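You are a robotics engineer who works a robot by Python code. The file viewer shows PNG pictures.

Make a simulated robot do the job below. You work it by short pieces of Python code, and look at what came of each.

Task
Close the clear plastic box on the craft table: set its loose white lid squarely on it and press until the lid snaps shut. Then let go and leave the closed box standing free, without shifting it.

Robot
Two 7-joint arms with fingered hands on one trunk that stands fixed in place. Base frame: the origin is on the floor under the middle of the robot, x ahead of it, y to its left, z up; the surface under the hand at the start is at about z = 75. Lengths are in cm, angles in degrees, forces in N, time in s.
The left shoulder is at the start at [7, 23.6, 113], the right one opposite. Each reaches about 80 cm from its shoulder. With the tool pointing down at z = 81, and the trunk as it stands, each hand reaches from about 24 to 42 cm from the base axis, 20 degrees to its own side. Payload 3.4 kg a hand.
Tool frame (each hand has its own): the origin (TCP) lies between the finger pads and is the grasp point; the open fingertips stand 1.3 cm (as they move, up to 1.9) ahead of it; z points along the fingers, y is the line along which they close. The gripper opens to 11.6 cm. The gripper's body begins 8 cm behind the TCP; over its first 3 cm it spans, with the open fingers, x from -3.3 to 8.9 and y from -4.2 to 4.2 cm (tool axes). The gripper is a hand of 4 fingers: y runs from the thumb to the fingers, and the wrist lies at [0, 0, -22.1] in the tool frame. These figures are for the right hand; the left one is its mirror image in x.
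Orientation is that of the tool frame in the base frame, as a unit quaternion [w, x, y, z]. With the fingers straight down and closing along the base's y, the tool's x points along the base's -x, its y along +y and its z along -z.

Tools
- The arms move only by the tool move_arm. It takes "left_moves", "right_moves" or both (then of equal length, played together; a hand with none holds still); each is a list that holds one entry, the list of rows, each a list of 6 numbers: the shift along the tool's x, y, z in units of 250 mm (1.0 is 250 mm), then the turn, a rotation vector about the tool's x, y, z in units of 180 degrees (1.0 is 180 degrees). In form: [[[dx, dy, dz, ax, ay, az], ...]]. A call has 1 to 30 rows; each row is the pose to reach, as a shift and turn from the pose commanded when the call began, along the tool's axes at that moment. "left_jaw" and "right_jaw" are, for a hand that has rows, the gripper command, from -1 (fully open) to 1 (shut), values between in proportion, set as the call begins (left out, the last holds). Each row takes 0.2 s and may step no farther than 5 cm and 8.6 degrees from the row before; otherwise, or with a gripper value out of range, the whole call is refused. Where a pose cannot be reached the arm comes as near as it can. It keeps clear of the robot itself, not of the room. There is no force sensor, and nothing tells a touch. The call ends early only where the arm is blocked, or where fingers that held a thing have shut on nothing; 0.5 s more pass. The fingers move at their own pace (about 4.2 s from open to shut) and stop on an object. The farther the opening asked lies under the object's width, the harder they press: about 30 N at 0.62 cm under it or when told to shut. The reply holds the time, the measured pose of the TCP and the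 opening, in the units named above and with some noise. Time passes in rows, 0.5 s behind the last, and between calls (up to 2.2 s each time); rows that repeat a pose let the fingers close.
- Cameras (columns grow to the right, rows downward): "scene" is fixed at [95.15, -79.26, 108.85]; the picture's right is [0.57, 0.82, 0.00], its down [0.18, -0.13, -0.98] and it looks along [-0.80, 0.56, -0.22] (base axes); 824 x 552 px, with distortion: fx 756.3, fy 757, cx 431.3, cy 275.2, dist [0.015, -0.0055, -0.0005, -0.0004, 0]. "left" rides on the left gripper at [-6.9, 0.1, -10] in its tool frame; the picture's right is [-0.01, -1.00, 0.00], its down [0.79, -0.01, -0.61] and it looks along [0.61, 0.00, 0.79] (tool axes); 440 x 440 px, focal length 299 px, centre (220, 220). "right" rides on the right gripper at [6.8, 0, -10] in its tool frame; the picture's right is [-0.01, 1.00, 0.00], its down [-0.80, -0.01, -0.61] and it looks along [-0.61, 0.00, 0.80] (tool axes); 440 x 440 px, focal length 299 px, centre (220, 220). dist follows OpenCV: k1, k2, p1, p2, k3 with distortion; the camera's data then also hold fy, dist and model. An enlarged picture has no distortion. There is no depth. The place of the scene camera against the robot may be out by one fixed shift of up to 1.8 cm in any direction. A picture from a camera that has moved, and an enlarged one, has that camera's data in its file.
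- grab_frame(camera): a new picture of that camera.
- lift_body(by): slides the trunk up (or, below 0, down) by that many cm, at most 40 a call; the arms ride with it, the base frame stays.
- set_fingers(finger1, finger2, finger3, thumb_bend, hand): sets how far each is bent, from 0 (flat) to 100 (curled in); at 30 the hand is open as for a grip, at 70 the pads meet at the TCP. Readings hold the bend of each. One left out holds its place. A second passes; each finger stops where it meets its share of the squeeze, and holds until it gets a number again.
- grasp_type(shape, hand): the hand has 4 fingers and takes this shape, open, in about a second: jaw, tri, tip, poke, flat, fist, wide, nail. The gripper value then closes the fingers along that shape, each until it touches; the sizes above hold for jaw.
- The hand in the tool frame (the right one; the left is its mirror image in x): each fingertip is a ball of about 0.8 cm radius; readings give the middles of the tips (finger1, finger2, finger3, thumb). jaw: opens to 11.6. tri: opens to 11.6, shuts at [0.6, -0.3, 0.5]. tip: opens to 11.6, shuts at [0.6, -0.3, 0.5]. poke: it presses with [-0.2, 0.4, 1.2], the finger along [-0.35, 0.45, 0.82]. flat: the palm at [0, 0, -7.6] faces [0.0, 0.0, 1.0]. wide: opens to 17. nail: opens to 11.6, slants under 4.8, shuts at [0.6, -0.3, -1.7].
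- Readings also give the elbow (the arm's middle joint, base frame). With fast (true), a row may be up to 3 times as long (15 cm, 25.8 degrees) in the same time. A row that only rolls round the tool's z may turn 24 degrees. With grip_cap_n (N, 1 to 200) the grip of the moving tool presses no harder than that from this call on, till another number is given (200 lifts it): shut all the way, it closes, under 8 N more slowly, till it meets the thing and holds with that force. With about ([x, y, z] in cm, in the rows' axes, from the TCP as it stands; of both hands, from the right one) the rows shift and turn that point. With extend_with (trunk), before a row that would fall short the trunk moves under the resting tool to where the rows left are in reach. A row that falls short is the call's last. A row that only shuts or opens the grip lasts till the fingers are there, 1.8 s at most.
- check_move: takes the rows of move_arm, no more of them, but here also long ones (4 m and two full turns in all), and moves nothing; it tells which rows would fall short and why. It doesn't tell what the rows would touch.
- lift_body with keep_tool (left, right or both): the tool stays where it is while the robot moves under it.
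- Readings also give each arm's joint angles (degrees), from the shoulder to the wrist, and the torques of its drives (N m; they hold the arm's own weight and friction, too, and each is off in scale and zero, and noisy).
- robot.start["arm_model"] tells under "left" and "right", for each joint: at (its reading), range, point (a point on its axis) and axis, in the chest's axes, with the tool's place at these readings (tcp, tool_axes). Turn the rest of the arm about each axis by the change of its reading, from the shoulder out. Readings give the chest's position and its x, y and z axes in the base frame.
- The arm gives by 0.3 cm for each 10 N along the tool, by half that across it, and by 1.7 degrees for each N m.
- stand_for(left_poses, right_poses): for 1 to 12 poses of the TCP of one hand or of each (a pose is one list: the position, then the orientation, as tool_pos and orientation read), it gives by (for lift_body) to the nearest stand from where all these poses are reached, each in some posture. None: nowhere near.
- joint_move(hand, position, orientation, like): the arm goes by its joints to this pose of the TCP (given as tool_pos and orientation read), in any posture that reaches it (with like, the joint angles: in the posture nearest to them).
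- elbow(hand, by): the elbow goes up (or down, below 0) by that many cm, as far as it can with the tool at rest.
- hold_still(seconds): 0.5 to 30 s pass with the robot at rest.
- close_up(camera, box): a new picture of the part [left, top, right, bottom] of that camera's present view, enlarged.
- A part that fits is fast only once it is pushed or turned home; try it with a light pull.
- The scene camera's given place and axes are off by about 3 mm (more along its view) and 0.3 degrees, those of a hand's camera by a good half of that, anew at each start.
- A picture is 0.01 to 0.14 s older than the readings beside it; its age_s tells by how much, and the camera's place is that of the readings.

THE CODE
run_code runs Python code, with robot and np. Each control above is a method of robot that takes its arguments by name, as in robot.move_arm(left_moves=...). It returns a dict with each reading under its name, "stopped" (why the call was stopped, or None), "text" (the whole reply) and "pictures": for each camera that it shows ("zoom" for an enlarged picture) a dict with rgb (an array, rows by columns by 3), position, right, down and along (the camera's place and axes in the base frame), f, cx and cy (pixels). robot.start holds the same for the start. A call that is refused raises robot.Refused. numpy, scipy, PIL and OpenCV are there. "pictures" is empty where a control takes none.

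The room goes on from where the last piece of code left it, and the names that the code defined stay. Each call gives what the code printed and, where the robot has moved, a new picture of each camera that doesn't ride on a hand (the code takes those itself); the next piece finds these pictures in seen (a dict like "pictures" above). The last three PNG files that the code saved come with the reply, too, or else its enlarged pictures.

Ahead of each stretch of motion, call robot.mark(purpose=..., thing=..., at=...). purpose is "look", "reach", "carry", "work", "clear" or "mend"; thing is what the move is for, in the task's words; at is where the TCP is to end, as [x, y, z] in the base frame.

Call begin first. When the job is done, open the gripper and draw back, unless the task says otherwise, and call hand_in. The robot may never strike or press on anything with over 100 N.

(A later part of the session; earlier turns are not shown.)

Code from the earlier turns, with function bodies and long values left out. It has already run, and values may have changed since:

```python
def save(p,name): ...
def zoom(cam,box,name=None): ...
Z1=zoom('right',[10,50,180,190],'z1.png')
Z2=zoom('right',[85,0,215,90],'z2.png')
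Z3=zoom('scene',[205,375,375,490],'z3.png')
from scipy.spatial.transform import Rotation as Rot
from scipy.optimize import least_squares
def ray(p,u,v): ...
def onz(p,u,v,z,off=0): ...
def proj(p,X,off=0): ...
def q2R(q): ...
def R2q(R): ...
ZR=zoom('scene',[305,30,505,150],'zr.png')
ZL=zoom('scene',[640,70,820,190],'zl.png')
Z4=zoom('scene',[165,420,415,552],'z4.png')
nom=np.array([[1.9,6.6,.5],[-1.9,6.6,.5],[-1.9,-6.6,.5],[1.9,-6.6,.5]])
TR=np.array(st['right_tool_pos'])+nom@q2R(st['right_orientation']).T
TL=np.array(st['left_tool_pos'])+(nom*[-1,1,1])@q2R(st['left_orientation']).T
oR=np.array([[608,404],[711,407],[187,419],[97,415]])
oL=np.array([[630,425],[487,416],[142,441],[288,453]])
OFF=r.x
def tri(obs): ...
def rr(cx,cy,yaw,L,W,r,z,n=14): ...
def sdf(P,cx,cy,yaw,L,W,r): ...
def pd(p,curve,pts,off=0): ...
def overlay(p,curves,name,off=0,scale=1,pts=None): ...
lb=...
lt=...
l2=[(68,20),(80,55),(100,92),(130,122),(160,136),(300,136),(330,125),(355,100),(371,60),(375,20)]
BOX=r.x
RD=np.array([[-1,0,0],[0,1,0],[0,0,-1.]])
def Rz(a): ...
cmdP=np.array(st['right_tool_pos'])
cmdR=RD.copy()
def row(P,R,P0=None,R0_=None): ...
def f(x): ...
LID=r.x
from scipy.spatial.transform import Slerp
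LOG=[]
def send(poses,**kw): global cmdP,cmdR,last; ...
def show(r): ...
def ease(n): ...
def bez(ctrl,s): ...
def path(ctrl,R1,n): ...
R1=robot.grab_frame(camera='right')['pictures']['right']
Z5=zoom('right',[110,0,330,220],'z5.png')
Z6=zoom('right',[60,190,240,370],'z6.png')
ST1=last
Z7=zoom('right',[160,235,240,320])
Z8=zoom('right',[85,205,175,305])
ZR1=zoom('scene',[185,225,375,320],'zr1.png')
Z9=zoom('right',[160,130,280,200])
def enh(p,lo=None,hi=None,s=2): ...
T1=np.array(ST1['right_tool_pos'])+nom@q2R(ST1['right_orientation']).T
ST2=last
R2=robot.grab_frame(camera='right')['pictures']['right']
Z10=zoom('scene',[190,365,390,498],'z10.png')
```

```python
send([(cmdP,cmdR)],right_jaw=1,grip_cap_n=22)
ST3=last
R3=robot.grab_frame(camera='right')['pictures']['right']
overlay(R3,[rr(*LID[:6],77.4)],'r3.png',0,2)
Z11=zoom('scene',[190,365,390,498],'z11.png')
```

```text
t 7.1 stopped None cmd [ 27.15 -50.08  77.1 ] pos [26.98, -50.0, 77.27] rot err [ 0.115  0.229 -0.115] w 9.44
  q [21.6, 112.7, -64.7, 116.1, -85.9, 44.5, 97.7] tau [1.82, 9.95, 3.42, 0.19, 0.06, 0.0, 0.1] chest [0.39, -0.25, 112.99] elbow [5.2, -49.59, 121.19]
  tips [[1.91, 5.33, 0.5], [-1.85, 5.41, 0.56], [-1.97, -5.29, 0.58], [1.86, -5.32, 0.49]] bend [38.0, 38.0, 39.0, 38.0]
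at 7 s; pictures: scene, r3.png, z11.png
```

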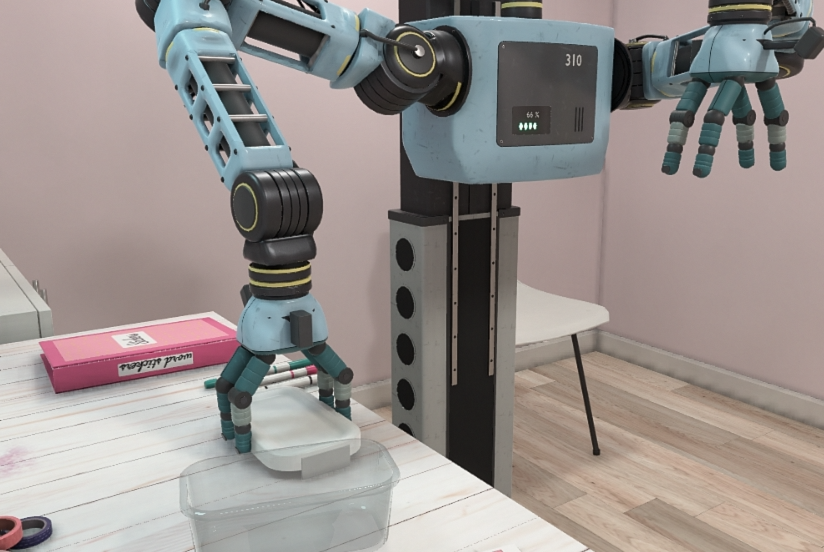

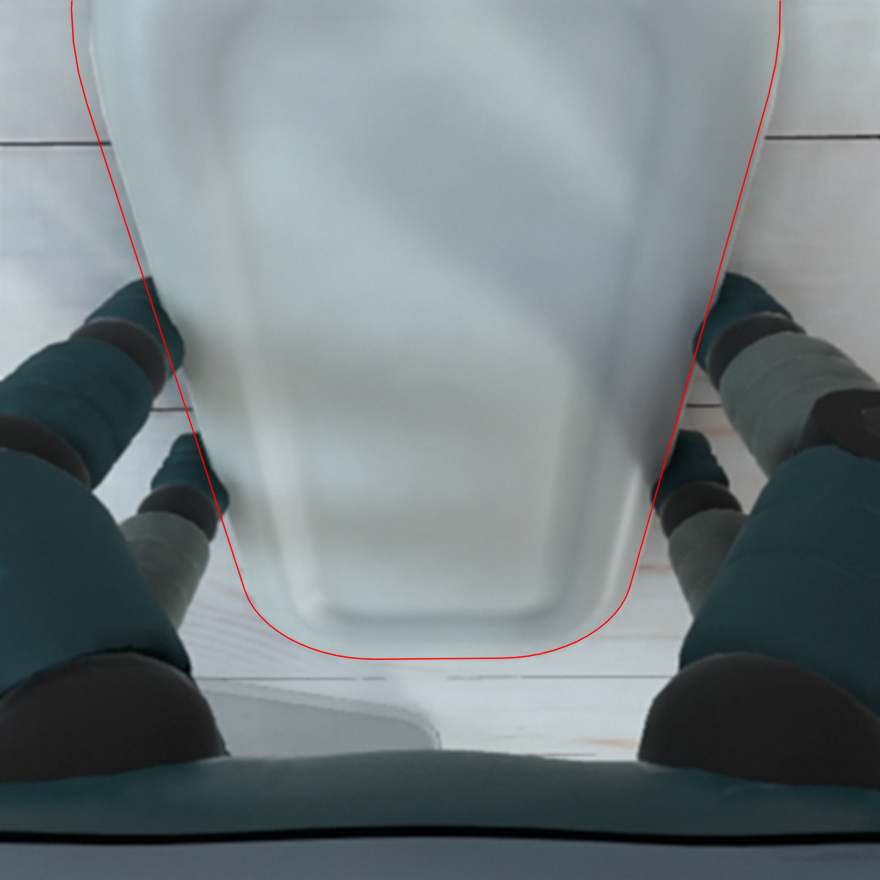

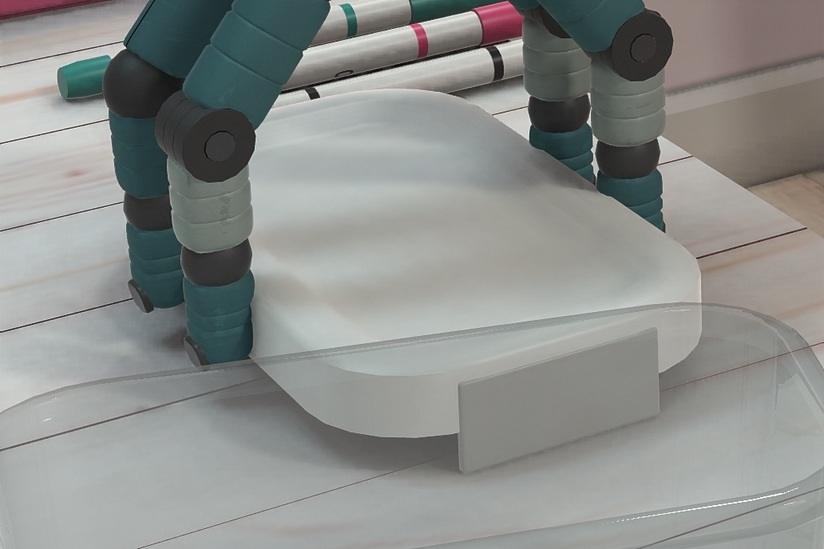

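```python
BL=zoom('scene',[172,445,309,537]); BR=zoom('scene',[272,425,409,517]); BB=zoom('scene',[272,460,409,552]); BLB=zoom('scene',[172,460,309,552])
overlay(enh(BL,100,220),[rr(*BOX)],'bl.png',OFF,1.5)
overlay(enh(BR,100,220),[rr(*BOX)],'br.png',OFF,1.5)
overlay(enh(Z8,100,230),[rr(*BOX)],'z8.png',0,2)
```

```text
at 7 s; pictures: bl.png, br.png, z8.png
```

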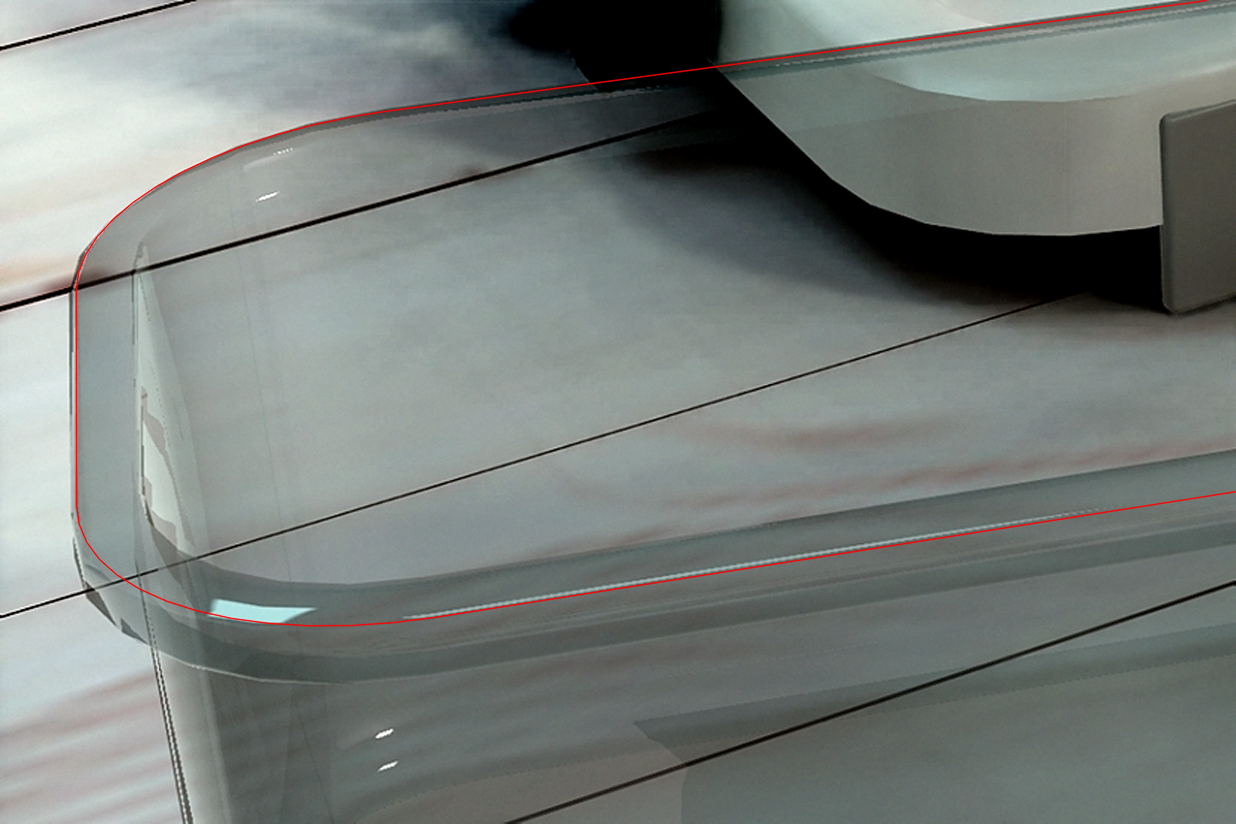

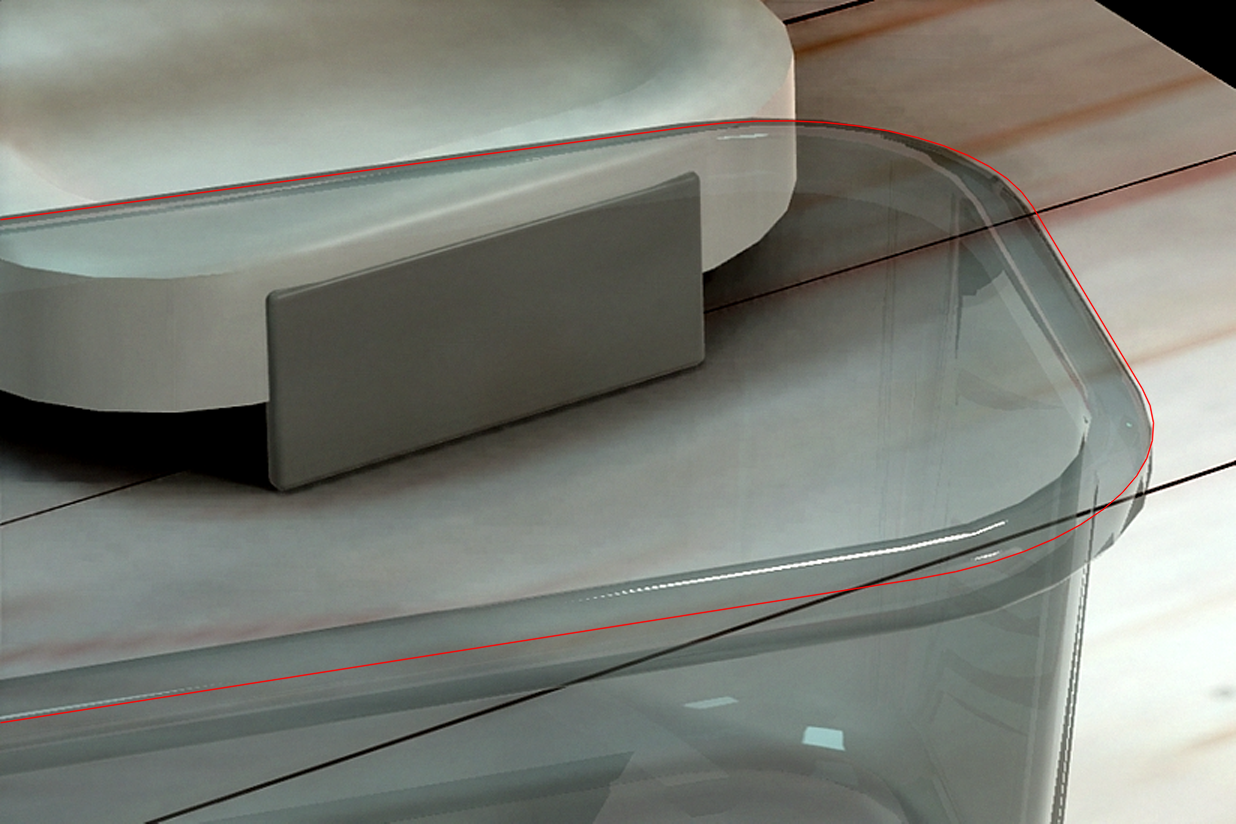

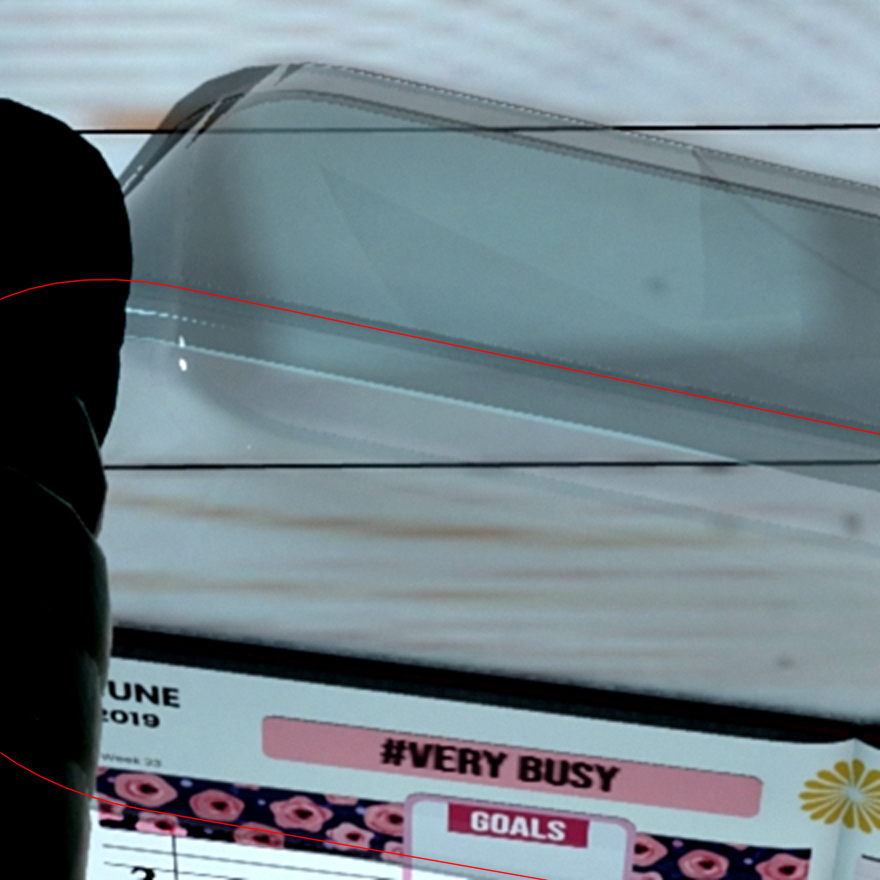

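```python
overlay(enh(Z1,120,215),[],'a.png',0,3)
overlay(enh(Z7,130,240),[],'b.png',0,3)
overlay(enh(Z11,90,230),[],'c.png',0,1.5)
```

```text
at 7 s; pictures: a.png, b.png, c.png
```

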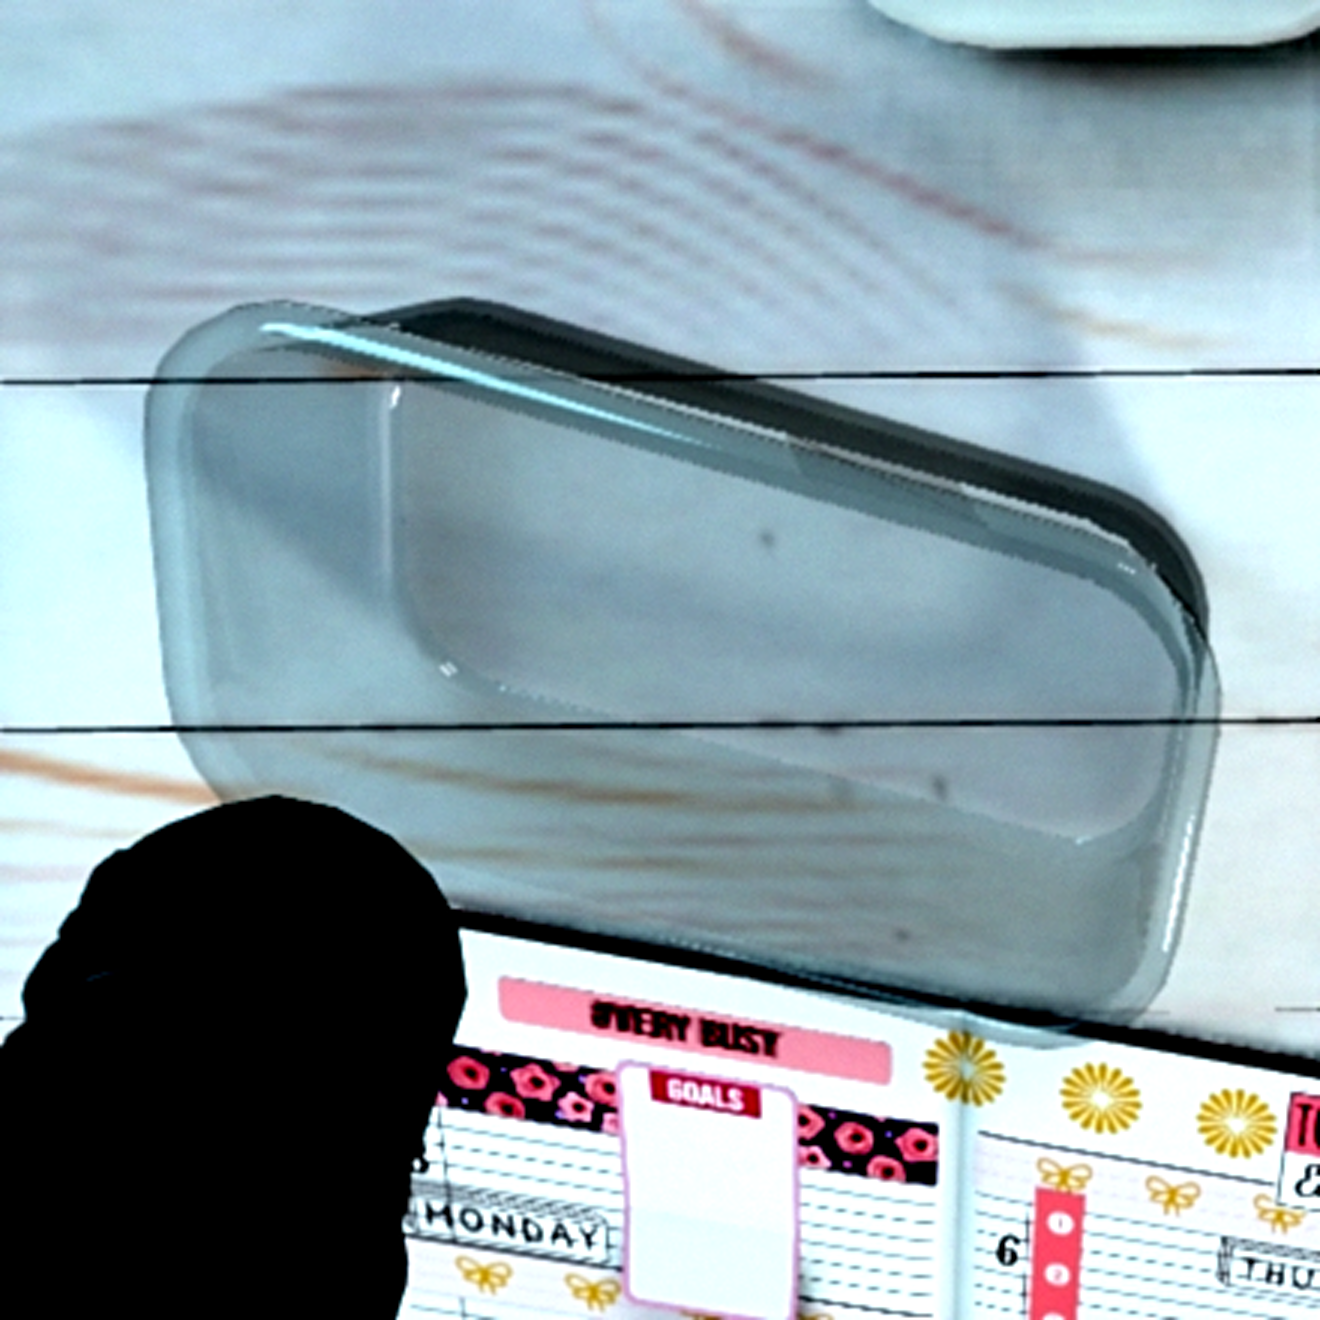

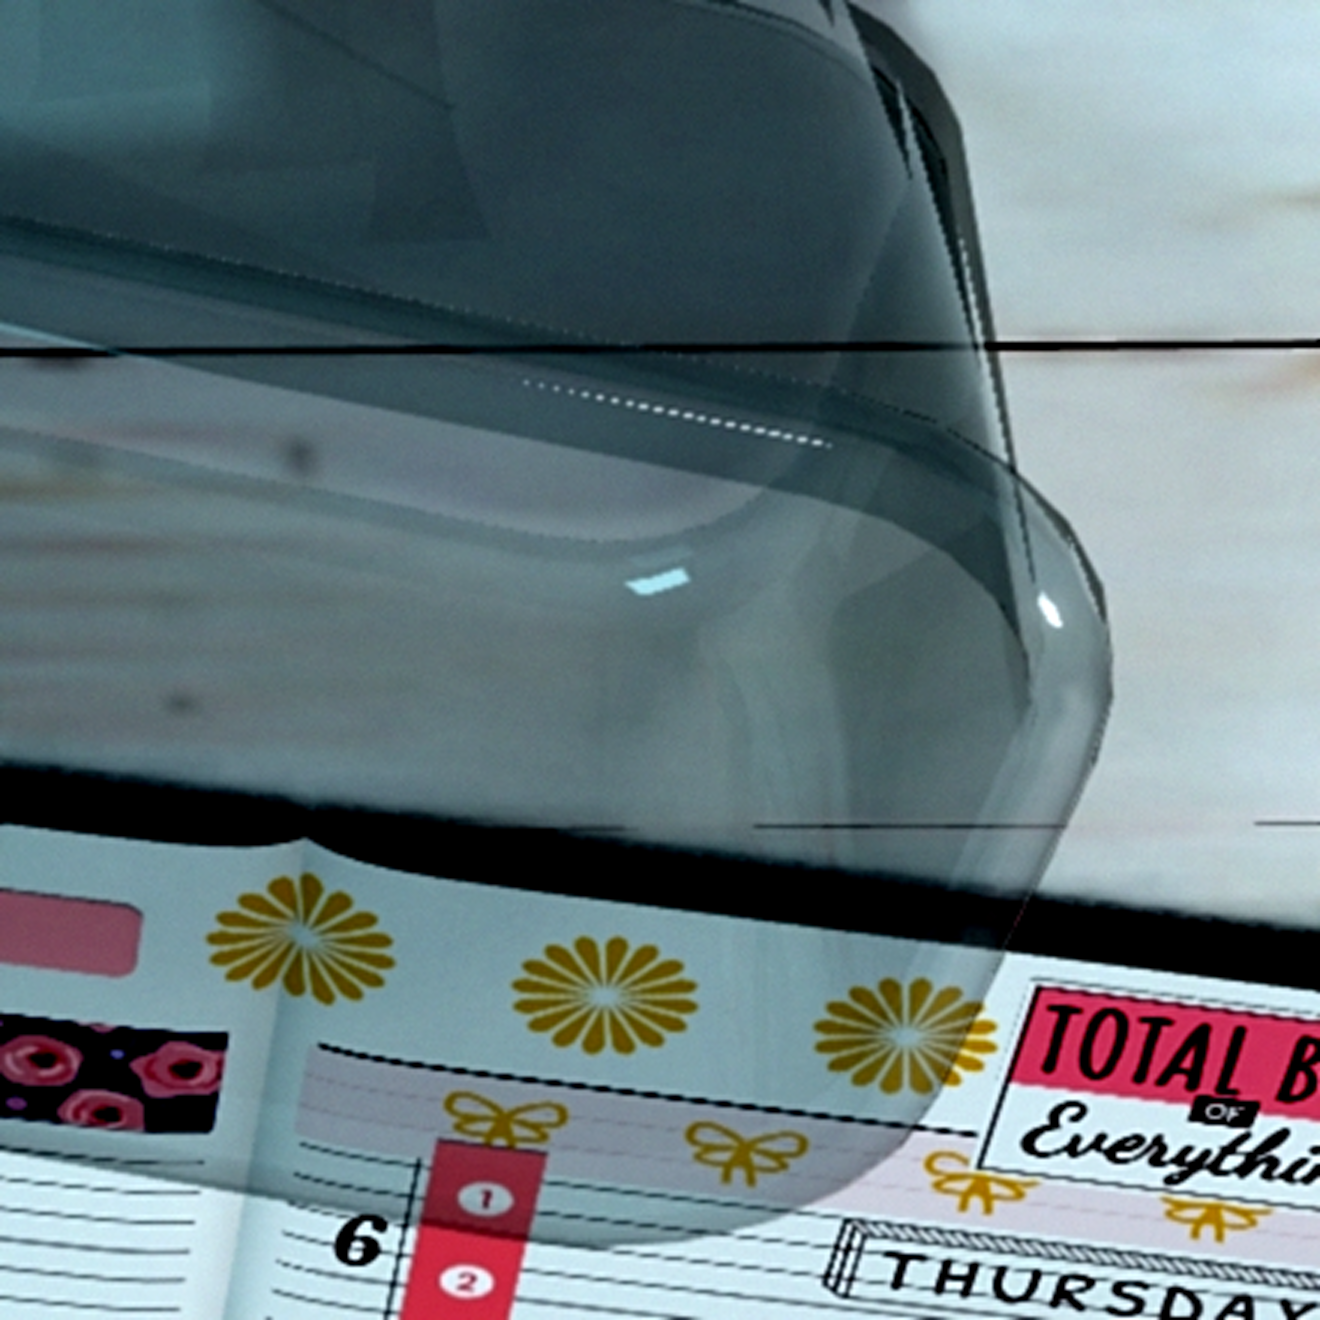

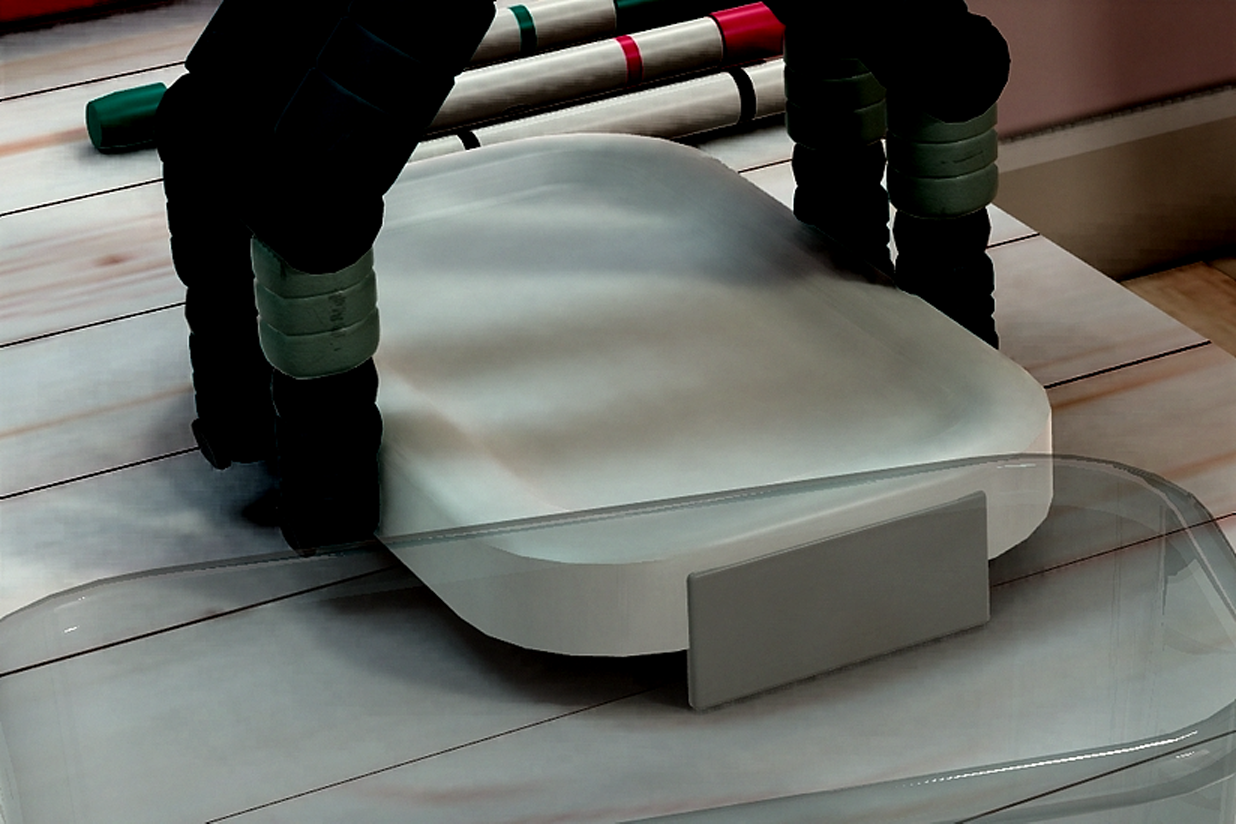

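```python
from scipy.spatial import ConvexHull
def pert(p,dt,dr):
    q={k:v for k,v in p.items()};R=Rot.from_rotvec(np.radians(dr)).as_matrix()
    q['position']=np.array(p['position'])+dt
    for k in('right','down','along'): q[k]=R@p[k]
    return q
def sil(p,P3,pts):
    C=proj(p,P3);E=ConvexHull(C).equations
    return (np.array(pts,float)@E[:,:2].T+E[:,2]).max(1)
def boxP(b): return np.r_[rr(*b[:6],b[7],7),rr(*b[:6],b[6]-.1,7),rr(b[0],b[1],b[2],b[3]-.2,b[4]-.2,b[5]-.1,b[6],7)]
def lidP(b): return np.r_[rr(*b[:6],b[6],7),rr(*b[:6],b[7]-.2,7),rr(b[0],b[1],b[2],b[3]-.4,b[4]-.4,b[5]-.2,b[7],7)]
sBL=np.array([(70,290),(80,255),(118,214),(175,177),(235,148),(310,125),(390,112),(560,89),(900,42),(1150,7),(70,400),(72,540),(84,592),(118,630),(190,666),(260,680),(340,683),(420,677),(700,631),(1000,583),(1200,550)])/1.5
sBR=np.array([(100,202),(400,162),(690,123),(755,118),(830,122),(895,132),(950,150),(1000,175),(1030,208),(1090,308),(1143,398),(1152,440),(1150,480),(1143,510),(1112,545),(1040,586),(960,615),(700,658),(400,707),(100,756)])/1.5
sZ1=np.array([(144,420),(158,365),(190,328),(235,306),(285,301),(330,310),(600,383),(800,437),(1080,517),(1130,543),(1213,660),(1221,705),(1204,820),(1175,950),(1160,995),(1095,1040),(1050,1049),(870,1008),(215,792),(180,745),(165,690),(155,560)])/3
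sZ7=np.array([(20,217),(300,273),(600,335),(850,391),(930,420),(1010,468),(1065,522),(1102,585),(1113,660),(1100,745),(1062,828),(1000,960),(912,1135),(860,1183),(790,1219),(700,1242),(605,1249),(400,1219),(200,1183),(10,1148)])/3
sZ8=np.array([(200,286),(500,347),(800,410)])/2
sZ9=np.array([(4,100),(24,270),(45,440),(57,495),(90,548),(135,591),(190,621),(715,602),(775,552),(815,490),(833,420),(855,210),(872,30)])/2
sR2=np.array([(84,40),(88,85),(106,143),(160,305),(192,409),(235,545),(777,40),(774,90),(762,136),(720,280),(682,406),(640,550)])/2
T2=np.array(ST2['right_tool_pos'])+nom@q2R(ST2['right_orientation']).T
o1=np.array([[636,264],[712,293],[160,375],[97,340]]); o2=np.array([[605,162],[672,207],[172,340],[112,286]])
def unpack(x): return dict(ds=x[0:3],rs=x[3:6],dh=x[6:9],rh=x[9:12],b=x[12:20],l=x[20:28],n=x[28:46].reshape(3,6),k=x[46:49],e=x[49:52])
def res(x,verbose=False):
    u=unpack(x);S=lambda p:pert(p,u['ds'],u['rs']);H=lambda p,i:pert(p,u['dh']+u['n'][i,:3],u['rh']+u['n'][i,3:])
    B=boxP(u['b']);Lp=lidP(u['l']);K=u['k'];E=np.array([[u['e'][0],u['e'][2],K[2]],[u['e'][1],u['e'][2],K[2]]])
    o=dict(prior=np.r_[u['rs']/.2,u['dh']/.12,u['rh']/.12,u['n'][:,:3].ravel()/.05,u['n'][:,3:].ravel()/.1,(K[2]-75)/.3],
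      tips=np.r_[(proj(S(ZR),TR)-oR).ravel()/5,(proj(S(ZL),TL)-oL).ravel()/8,(proj(S(ZR1),T1)-o1).ravel()/4,(proj(S(Z10),T2)-o2).ravel()/4],
      bs=np.r_[sil(S(BL),B,sBL),sil(S(BR),B,sBR)]/2,b1=sil(H(Z1,0),B,sZ1),b7=np.r_[sil(H(Z7,1),B,sZ7),sil(H(Z8,1),B,sZ8)]/2,
      ls=sil(S(Z3),Lp,lb+lt)/2,l2=sil(H(Z2,0),Lp,l2)/2,l9=sil(H(Z9,1),Lp,sZ9)/2,lr=sil(H(R2,2),Lp,sR2)/1.5,
      knot=np.r_[(proj(S(Z4),K)[0]-[392,469])/2,proj(H(Z1,0),K)[0]-np.array([767,540])/3,(proj(H(Z8,1),K)[0]-np.array([657,286])/2)/2],
      edge=np.r_[(proj(S(Z11),E)-np.array([[1040,234],[1211,342]])/1.5).ravel()/2,(proj(H(R1,1),E)-np.array([[682,219],[654,340]])/2).ravel()],
      shape=np.array([((u['l'][3]-u['l'][4])-(u['b'][3]-u['b'][4]))/.1]))
    if verbose:
        for k,v in o.items(): print(k,np.round(v,1))
    return np.concatenate(list(o.values()))
x0=np.r_[OFF,np.zeros(9),BOX[:6],81,80.4,LID,np.zeros(18),44,-57,75,28,33.5,-39.2]
r=least_squares(res,x0,loss='soft_l1');U=unpack(r.x);res(r.x,True);print(U)
sd=np.sqrt(np.diag(np.linalg.inv(r.jac.T@r.jac)));print(unpack(sd))
```

```text
prior [-0.5 -1.4 -0.9 -0.6 -0.6  0.4 -0.6 -0.6  0.5  0.5 -0.1 -0.1 -1.   0.5 -0.1  0.  -0.6  0.4 -0.  -0.4 -0.5 -0.2  0.2  3.1 -0.2 -0.2 -0.1  3.5]
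tips [ 1.1  0.3  1.3  0.5 -0.1 -0.  -0.3 -0.2  0.3  0.2 -0.2  0.  -0.4  0.1 -0.2  0.2 -0.2 -0.1  0.1  0.  -0.7 -0.  -0.4 -0.3 -0.8 -0.9  0.2 -0.1 -0.1
  0.4  0.5 -0.7]
bs [-0.5  0.6  0.1 -0.2  0.4  0.7  0.1 -0.2 -0.5 -0.6 -0.7  0.3  0.2 -0.3  0.1  0.   0.   0.4  0.1  0.7  0.8  0.8  0.  -0.4 -0.5 -0.8 -0.4 -0.2  1.3
  1.1  0.4 -0.1 -0.7 -0.3  0.4 -0.1 -0.5  0.4 -0.5 -0.8 -1.1]
b1 [-0.1 -0.1 -0.1 -0.1 -0.2 -0.8  0.5  1.6  1.6  0.6 -1.  -0.2  0.  -0.9  0.9  0.5  0.9 -0.1 -0.1  1.3  0.6 -0.4]
b7 [ 0.   0.4  0.4  0.1 -0.2 -0.3 -0.4 -0.   0.1 -0.  -0.4 -0.5  0.   0.6  0.6  0.2  0.  -0.4 -0.6 -0.9 -0.4 -0.1 -0.2]
ls [ 0.5  0.7  0.2 -0.1 -1.   0.4 -0.4 -0.7 -0.1 -0.1  0.4  0.4  0.7 -0.7 -0.  -0.4  0.3  1.   1.2 -0.2 -0.   0.1  0.6 -0.8 -1.7 -0.5  0.3]
l2 [ 0.8 -0.5 -0.5 -0.1 -0.  -0.2 -0.1 -0.1 -0.7  0. ]
l9 [-0.3  0.   0.1  0.8  0.5  0.4  0.  -0.2 -0.1  0.2  0.8  0.3 -0.5]
lr [ 0.2  0.9 -0.2 -1.  -0.7 -0.6 -0.7  0.7  0.3  0.2 -0.4 -0.5]
knot [  0.6 -20.9  -2.5  -0.3   0.1   8.3]
edge [  1.6   1.3   0.5   0.9  -0.5 -40.8  -1.5 -32.3]
shape [0.6]
{'ds': array([-1.081, -0.249,  0.052]), 'rs': array([-0.091, -0.274, -0.184]), 'dh': array([-0.074, -0.076,  0.043]), 'rh': array([-0.07 , -0.076,  0.066]), 'b': array([ 44.406, -57.597,  73.46 ,  16.219,   9.089,   2.641,  81.095,  80.667]), 'l': array([ 27.189, -50.129,  -0.012,  16.936,   9.744,   3.001,  76.057,  77.664]), 'n': array([[ 0.027, -0.007, -0.006, -0.002, -0.041, -0.049],
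       [-0.049,  0.023, -0.005, -0.018,  0.015,  0.311],
       [ 0.   , -0.029,  0.02 , -0.023, -0.022, -0.011]]), 'k': array([ 43.16 , -57.746,  76.057]), 'e': array([ 25.009,  30.702, -40.478])}
{'ds': array([0.165, 0.153, 0.155]), 'rs': array([0.069, 0.121, 0.134]), 'dh': array([0.129, 0.087, 0.064]), 'rh': array([0.11 , 0.111, 0.124]), 'b': array([0.117, 0.067, 0.203, 0.041, 0.06 , 0.043, 0.066, 0.082]), 'l': array([0.134, 0.068, 0.224, 0.117, 0.051, 0.088, 0.075, 0.074]), 'n': array([[0.055, 0.046, 0.047, 0.08 , 0.091, 0.106],
       [0.068, 0.048, 0.046, 0.086, 0.085, 0.155],
       [0.048, 0.048, 0.048, 0.101, 0.102, 0.098]]), 'k': array([0.136, 0.086, 0.133]), 'e': array([0.265, 0.219, 0.12 ])}
at 7 s; pictures: none, as the robot has not moved
```

```python
def res(x,verbose=False):
    u=unpack(x);S=lambda p:pert(p,u['ds'],u['rs']);H=lambda p,i:pert(p,u['dh']+u['n'][i,:3],u['rh']+u['n'][i,3:])
    B=boxP(u['b']);Lp=lidP(u['l']);K=u['k'];E=np.array([[u['e'][0],u['e'][2],K[2]],[u['e'][1],u['e'][2],K[2]]])
    o=dict(prior=np.r_[u['rs']/.2,u['dh']/.12,u['rh']/.12,u['n'][:,:3].ravel()/.05,u['n'][:,3:].ravel()/.1,(K[2]-75)/.3],
      tips=np.r_[(proj(S(ZR),TR)-oR).ravel()/5,(proj(S(ZL),TL)-oL).ravel()/8,(proj(S(ZR1),T1)-o1).ravel()/4,(proj(S(Z10),T2)-o2).ravel()/4],
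      bs=np.r_[sil(S(BL),B,sBL),sil(S(BR),B,sBR)]/2,b1=sil(H(Z1,0),B,sZ1),b7=np.r_[sil(H(Z7,1),B,sZ7),sil(H(Z8,1),B,sZ8)]/2,
      ls=sil(S(Z3),Lp,lb+lt)/2,l2=sil(H(Z2,0),Lp,l2)/2,l9=sil(H(Z9,1),Lp,sZ9)/2,lr=sil(H(R2,2),Lp,sR2)/1.5,
      knot=np.r_[proj(H(Z1,0),K)[0]-np.array([767,540])/3,(proj(H(Z8,1),K)[0]-np.array([657,286])/2)/2],
      edge=np.r_[(proj(S(Z11),E)-np.array([[1040,234],[1211,342]])/1.5).ravel()/2,(proj(H(R1,1),E)-np.array([[720,61],[682,219]])/2).ravel()],
      shape=np.array([((u['l'][3]-u['l'][4])-(u['b'][3]-u['b'][4]))/.1]))
    if verbose:
        for k,v in o.items(): print(k,np.round(v,1))
        print(proj(S(Z4),K))
    return np.concatenate(list(o.values()))
x0[49:51]=22.6,28.3
r=least_squares(res,x0,loss='soft_l1');U=unpack(r.x);res(r.x,True);print(U)
sd=np.sqrt(np.diag(np.linalg.inv(r.jac.T@r.jac)));print(unpack(sd))
```

```text
prior [-0.2 -0.7 -0.7 -0.5 -0.6  0.4 -0.3 -0.4  0.7  0.6 -0.3 -0.2 -0.9  0.7 -0.2 -0.1 -0.6  0.6 -0.1 -0.4 -0.3  0.1  0.2  2.2 -0.2 -0.2 -0.1  0.1]
tips [ 0.9  0.4  1.1  0.5 -0.3 -0.2 -0.4 -0.3  0.2  0.2 -0.2  0.1 -0.5  0.1 -0.3  0.1 -0.2  0.   0.1  0.1 -0.7 -0.1 -0.3 -0.3 -0.7 -0.7  0.3  0.1 -0.
  0.4  0.6 -0.6]
bs [-0.5  0.5  0.1 -0.2  0.4  0.7  0.1 -0.2 -0.4 -0.5 -0.6  0.3  0.1 -0.3  0.2  0.1  0.1  0.5  0.2  0.8  0.8  0.9  0.2 -0.3 -0.4 -0.6 -0.3 -0.2  1.3
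  1.1  0.3 -0.2 -0.6 -0.3  0.4 -0.2 -0.6  0.3 -0.6 -0.8 -1. ]
b1 [-0.2 -0.1  0.1  0.1 -0.1 -0.8  0.6  1.7  1.8  0.8 -0.7  0.   0.3 -0.7  1.1  0.6  0.9 -0.1 -0.2  1.2  0.5 -0.5]
b7 [-0.1  0.2  0.2 -0.2 -0.5 -0.6 -0.6 -0.1  0.1  0.  -0.4 -0.6 -0.1  0.4  0.5  0.1 -0.1 -0.4 -0.7 -1.1 -0.3 -0.  -0.3]
ls [ 0.5  0.7  0.3  0.  -0.8  0.6 -0.3 -0.6 -0.1 -0.1  0.2  0.1  0.4 -0.5  0.  -0.3  0.3  1.   1.3 -0.1  0.1  0.1  0.6 -0.9 -2.  -0.9 -0. ]
l2 [ 0.9 -0.4 -0.3  0.1  0.1 -0.   0.   0.1 -0.6  0. ]
l9 [-0.6 -0.2  0.   0.7  0.4  0.3 -0.   0.   0.1  0.3  0.9  0.5 -0.2]
lr [-0.2  0.9 -0.  -0.8 -0.5 -0.5 -1.2  0.6  0.4  0.2 -0.3 -0.5]
knot [ 0.1 -0.2 -0.1  0.3]
edge [ 0.   0.2 -0.2  0.1 -0.  -0.1  0.3  0.2]
shape [1.1]
[[391.488 473.466]]
{'ds': array([-0.977, -0.226, -0.123]), 'rs': array([-0.044, -0.132, -0.134]), 'dh': array([-0.064, -0.074,  0.05 ]), 'rh': array([-0.035, -0.05 ,  0.081]), 'b': array([ 44.421, -57.594,  73.465,  16.216,   9.078,   2.639,  81.072,  80.618]), 'l': array([ 27.152, -50.114,   0.008,  16.992,   9.741,   3.007,  76.041,  77.671]), 'n': array([[ 0.03 , -0.015, -0.008, -0.009, -0.042, -0.032],
       [-0.043,  0.033, -0.011,  0.008,  0.025,  0.216],
       [-0.003, -0.028,  0.03 , -0.022, -0.018, -0.014]]), 'k': array([ 43.465, -57.966,  75.021]), 'e': array([ 22.543,  28.543, -39.202])}
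{'ds': array([0.159, 0.148, 0.139]), 'rs': array([0.065, 0.109, 0.129]), 'dh': array([0.122, 0.084, 0.064]), 'rh': array([0.1  , 0.104, 0.127]), 'b': array([0.113, 0.065, 0.2  , 0.04 , 0.061, 0.044, 0.063, 0.077]), 'l': array([0.13 , 0.066, 0.223, 0.129, 0.05 , 0.09 , 0.072, 0.071]), 'n': array([[0.056, 0.048, 0.047, 0.079, 0.091, 0.097],
       [0.064, 0.051, 0.046, 0.085, 0.086, 0.143],
       [0.048, 0.048, 0.052, 0.101, 0.1  , 0.099]]), 'k': array([0.127, 0.081, 0.082]), 'e': array([0.148, 0.142, 0.091])}
at 7 s; pictures: none, as the robot has not moved
```

```python
B=U['b'].copy(); LD=U['l'].copy()
S=lambda p:pert(p,U['ds'],U['rs']); H=lambda p:p
goal=[44.48,-57.79,84.0]
ps=path([[27.15,-50.08,88],[31,-51.5,89],[44.48,-57.79,90],goal],Rz(73.47)@RD,18)
for P,R in ps:
    yaw=np.degrees(np.arctan2(-R[1,0],-R[0,0]))
    d=sdf(rr(P[0],P[1],yaw,17.3,9.8,3,0),*B[:6]).min()
    assert d>2 or P[2]+.15-2.27>B[6]+.7,(P,d)
robot.mark(purpose='carry',thing='white lid',at=[44.4,-57.7,81.2])
send(ps)
ST4=last
R4=robot.grab_frame(camera='right')['pictures']['right']
overlay(R4,[rr(*B[:7])],'r4.png',0,2)
Z12=zoom('scene',[165,385,415,552])
Rg=q2R(ST3['right_orientation']);Pg=np.array([26.99,-50.0,77.27])
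def lidcurves(stt,d=(0,0,0)):
    out=[]
    for z in (LD[6],LD[7]-.2):
        c=(rr(LD[0],LD[1]+.06,*LD[2:6],z)-Pg)@Rg
        out.append(c@q2R(stt['right_orientation']).T+stt['right_tool_pos']+np.array(d))
    return out
overlay(S(Z12),[rr(*B[:7])]+lidcurves(ST4),'z12.png',0,1.5)
```

```text
t 11.3 stopped None cmd [ 44.48 -57.79  84.  ] pos [44.35, -57.66, 84.14] rot err [ 0.229 -0.115 -0.143] w 9.43
  q [36.9, 72.8, -32.3, 69.9, -104.8, 90.4, 6.2] tau [5.87, 8.97, 4.41, 1.49, 0.0, 0.03, 0.05] chest [0.28, -0.22, 113.03] elbow [14.92, -49.43, 106.71]
  tips [[1.91, 5.33, 0.5], [-1.85, 5.41, 0.56], [-1.97, -5.29, 0.58], [1.86, -5.32, 0.49]] bend [38.0, 38.0, 39.0, 38.0]
at 11 s; pictures: scene, r4.png, z12.png
```

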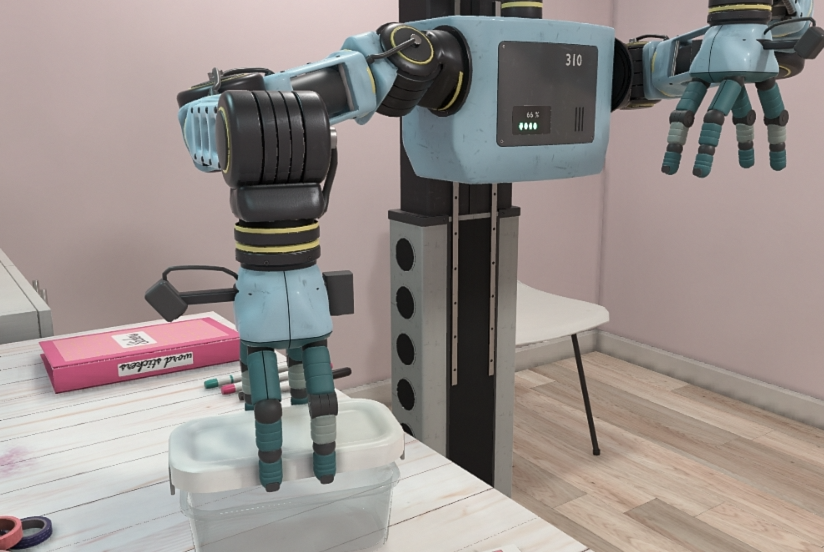

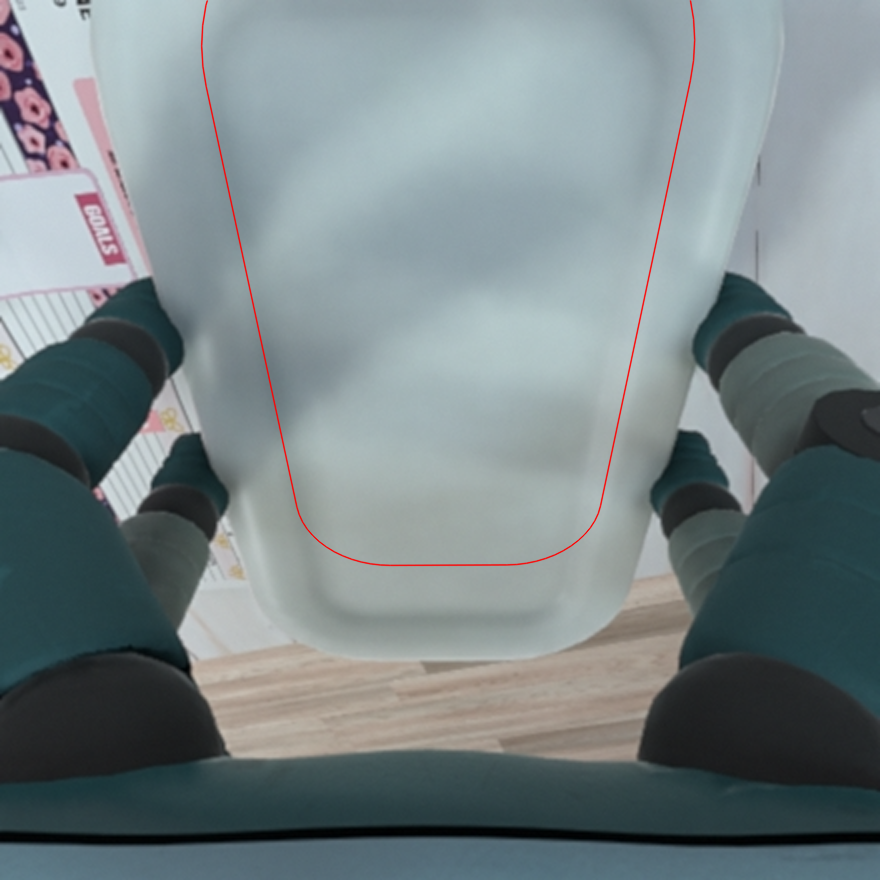

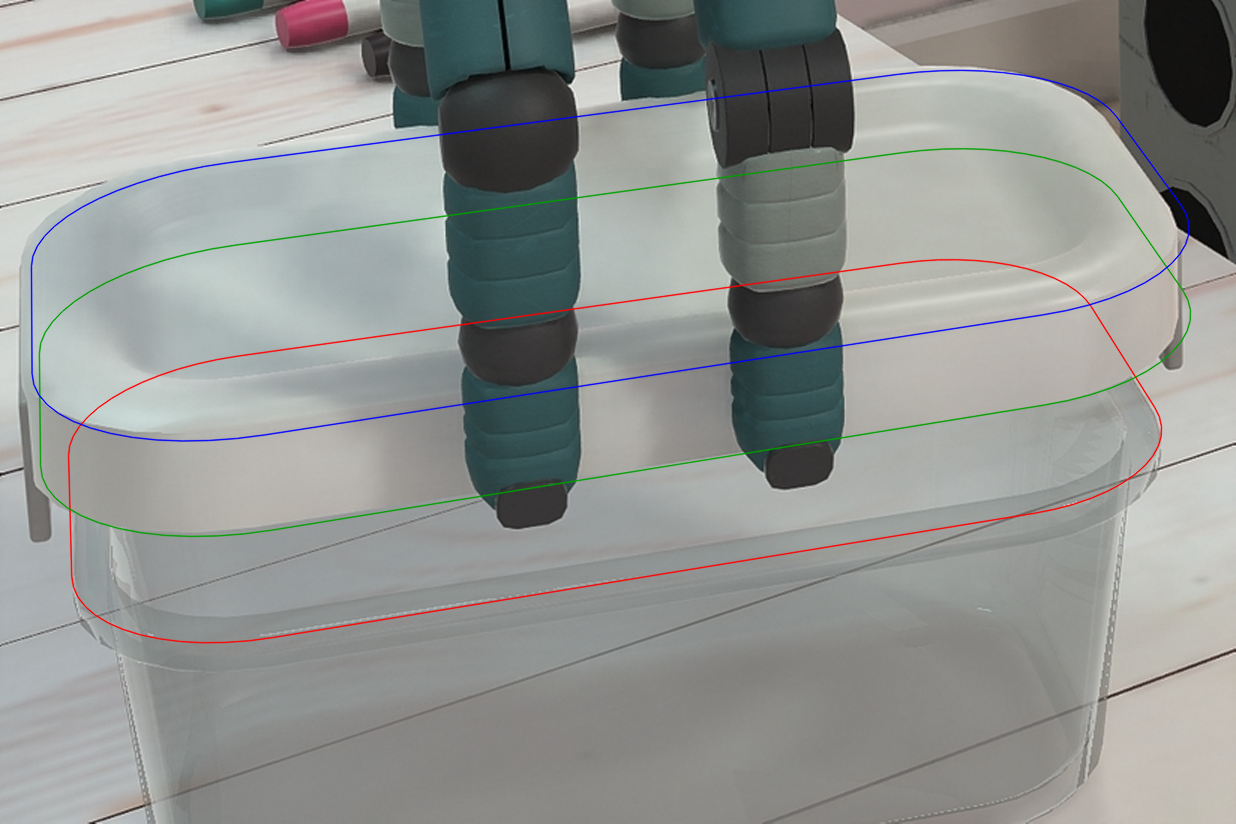

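```python
HL=zoom('scene',[160,410,297,502]); HR=zoom('scene',[280,390,417,482])
overlay(HL,[],'hl.png',0,1.5);overlay(HR,[],'hr.png',0,1.5)
```

```text
at 11 s; pictures: hl.png, hr.png
```

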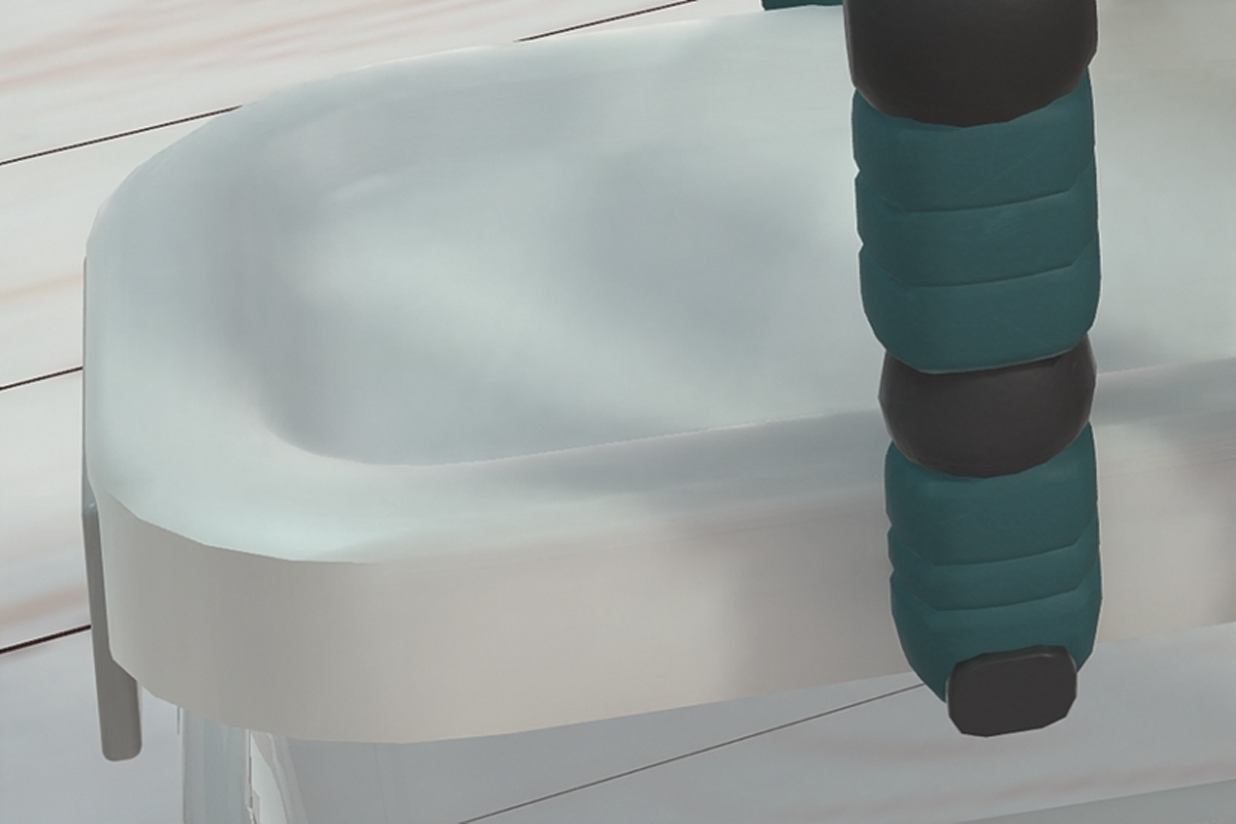

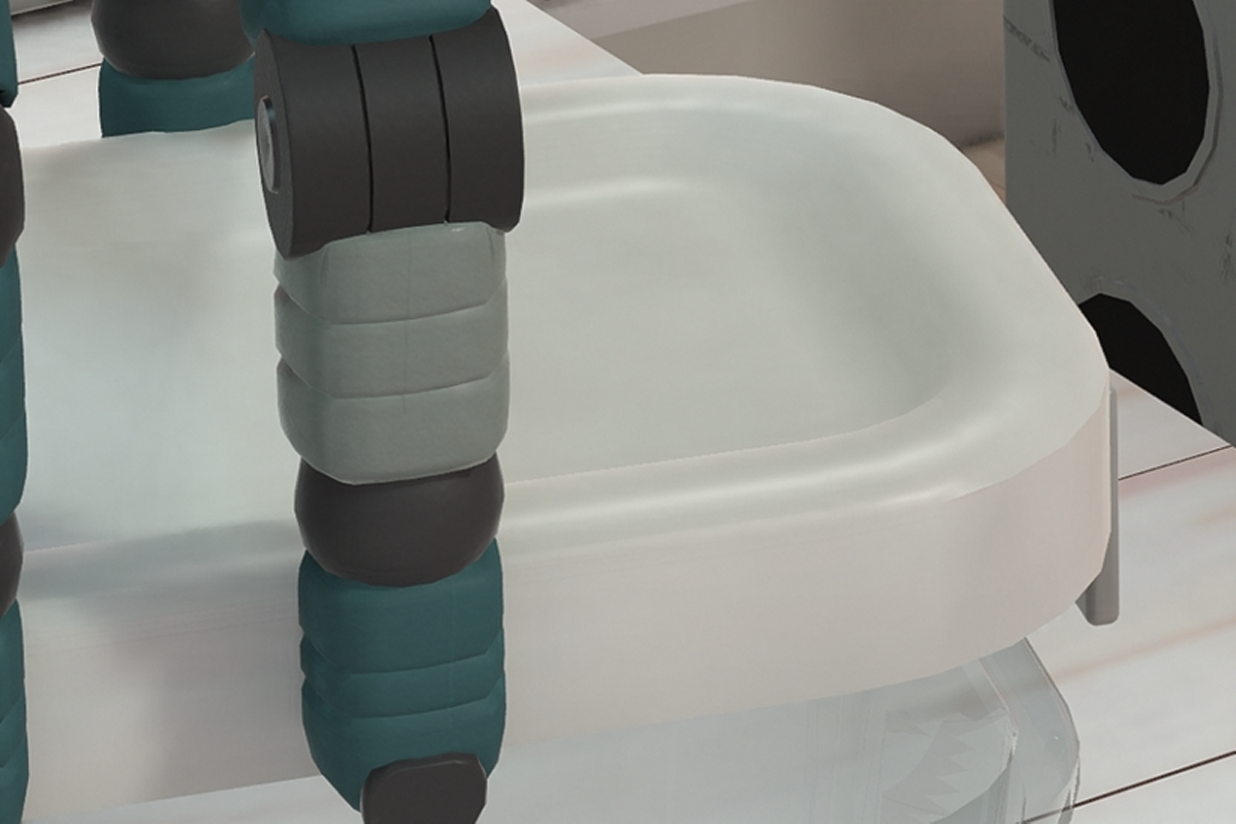

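```python
sHL=np.array([(87,245),(100,205),(135,168),(185,135),(243,105),(330,76),(420,57),(520,42),(765,10),(113,658),(142,687),(200,715),(290,737),(400,743),(480,737),(700,704),(890,674),(1150,635)])/1.5
sHR=np.array([(100,138),(530,86),(640,74),(720,75),(800,84),(875,103),(935,132),(975,167),(1010,215),(1078,305),(1100,340),(1110,375),(1110,520),(1102,570),(1075,603),(1025,638),(950,670),(870,689),(700,718),(520,746),(300,780),(100,812)])/1.5
zb4=LD[6]+ST4['right_tool_pos'][2]-77.27
def f(x,wz=1/.05):
    l=x[:8]
    return np.r_[sil(S(HL),lidP(l),sHL)/2,sil(S(HR),lidP(l),sHR)/2,(l[6]-zb4)*wz,(l[4]-LD[4])/.05,(l[7]-l[6]-1.63)/.05]
r=least_squares(f,np.r_[B[:3],LD[3:6],zb4,zb4+1.63]);print(r.x,np.round(r.fun,1))
d=r.x[:2]-B[:2];print('off base',d,'along/across',(Rz(B[2]).T@np.r_[d,0])[:2],'yaw',r.x[2]-B[2])
LH=r.x
# tab corners (near bottom corners), by the known height
zt=zb4-1.04
for p,uv in [(HL,(103,758)),(HL,(141,756)),(HR,(1087,626)),(HR,(1119,622))]:
    X=onz(S(p),uv[0]/1.5,uv[1]/1.5,zt);print(Rz(B[2]).T@(X-[B[0],B[1],0]))
```

```text
[ 44.337 -57.661  73.434  16.998   9.743   3.023  82.912  84.549] [-0.6  0.5  0.5 -0.8 -0.5 -0.5 -0.3  0.2  0.8 -0.1  0.6  0.1  0.1 -0.1 -0.  -0.5 -0.7 -0.4  0.5  0.2  0.5  0.1 -0.2 -0.5 -0.1 -0.1 -0.4  0.6  0.4
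 -0.2 -0.5  0.2  0.4  0.2  0.1 -0.3  0.1  0.2  0.2  0.6  0.   0.   0.1]
off base [-0.084 -0.067] along/across [-0.088  0.062] yaw -0.03181149115515325
[-8.62  -2.179 81.871]
[-8.337 -2.242 81.871]
[ 8.169 -2.254 81.871]
[ 8.452 -2.27  81.871]
at 11 s; pictures: none, as the robot has not moved
```

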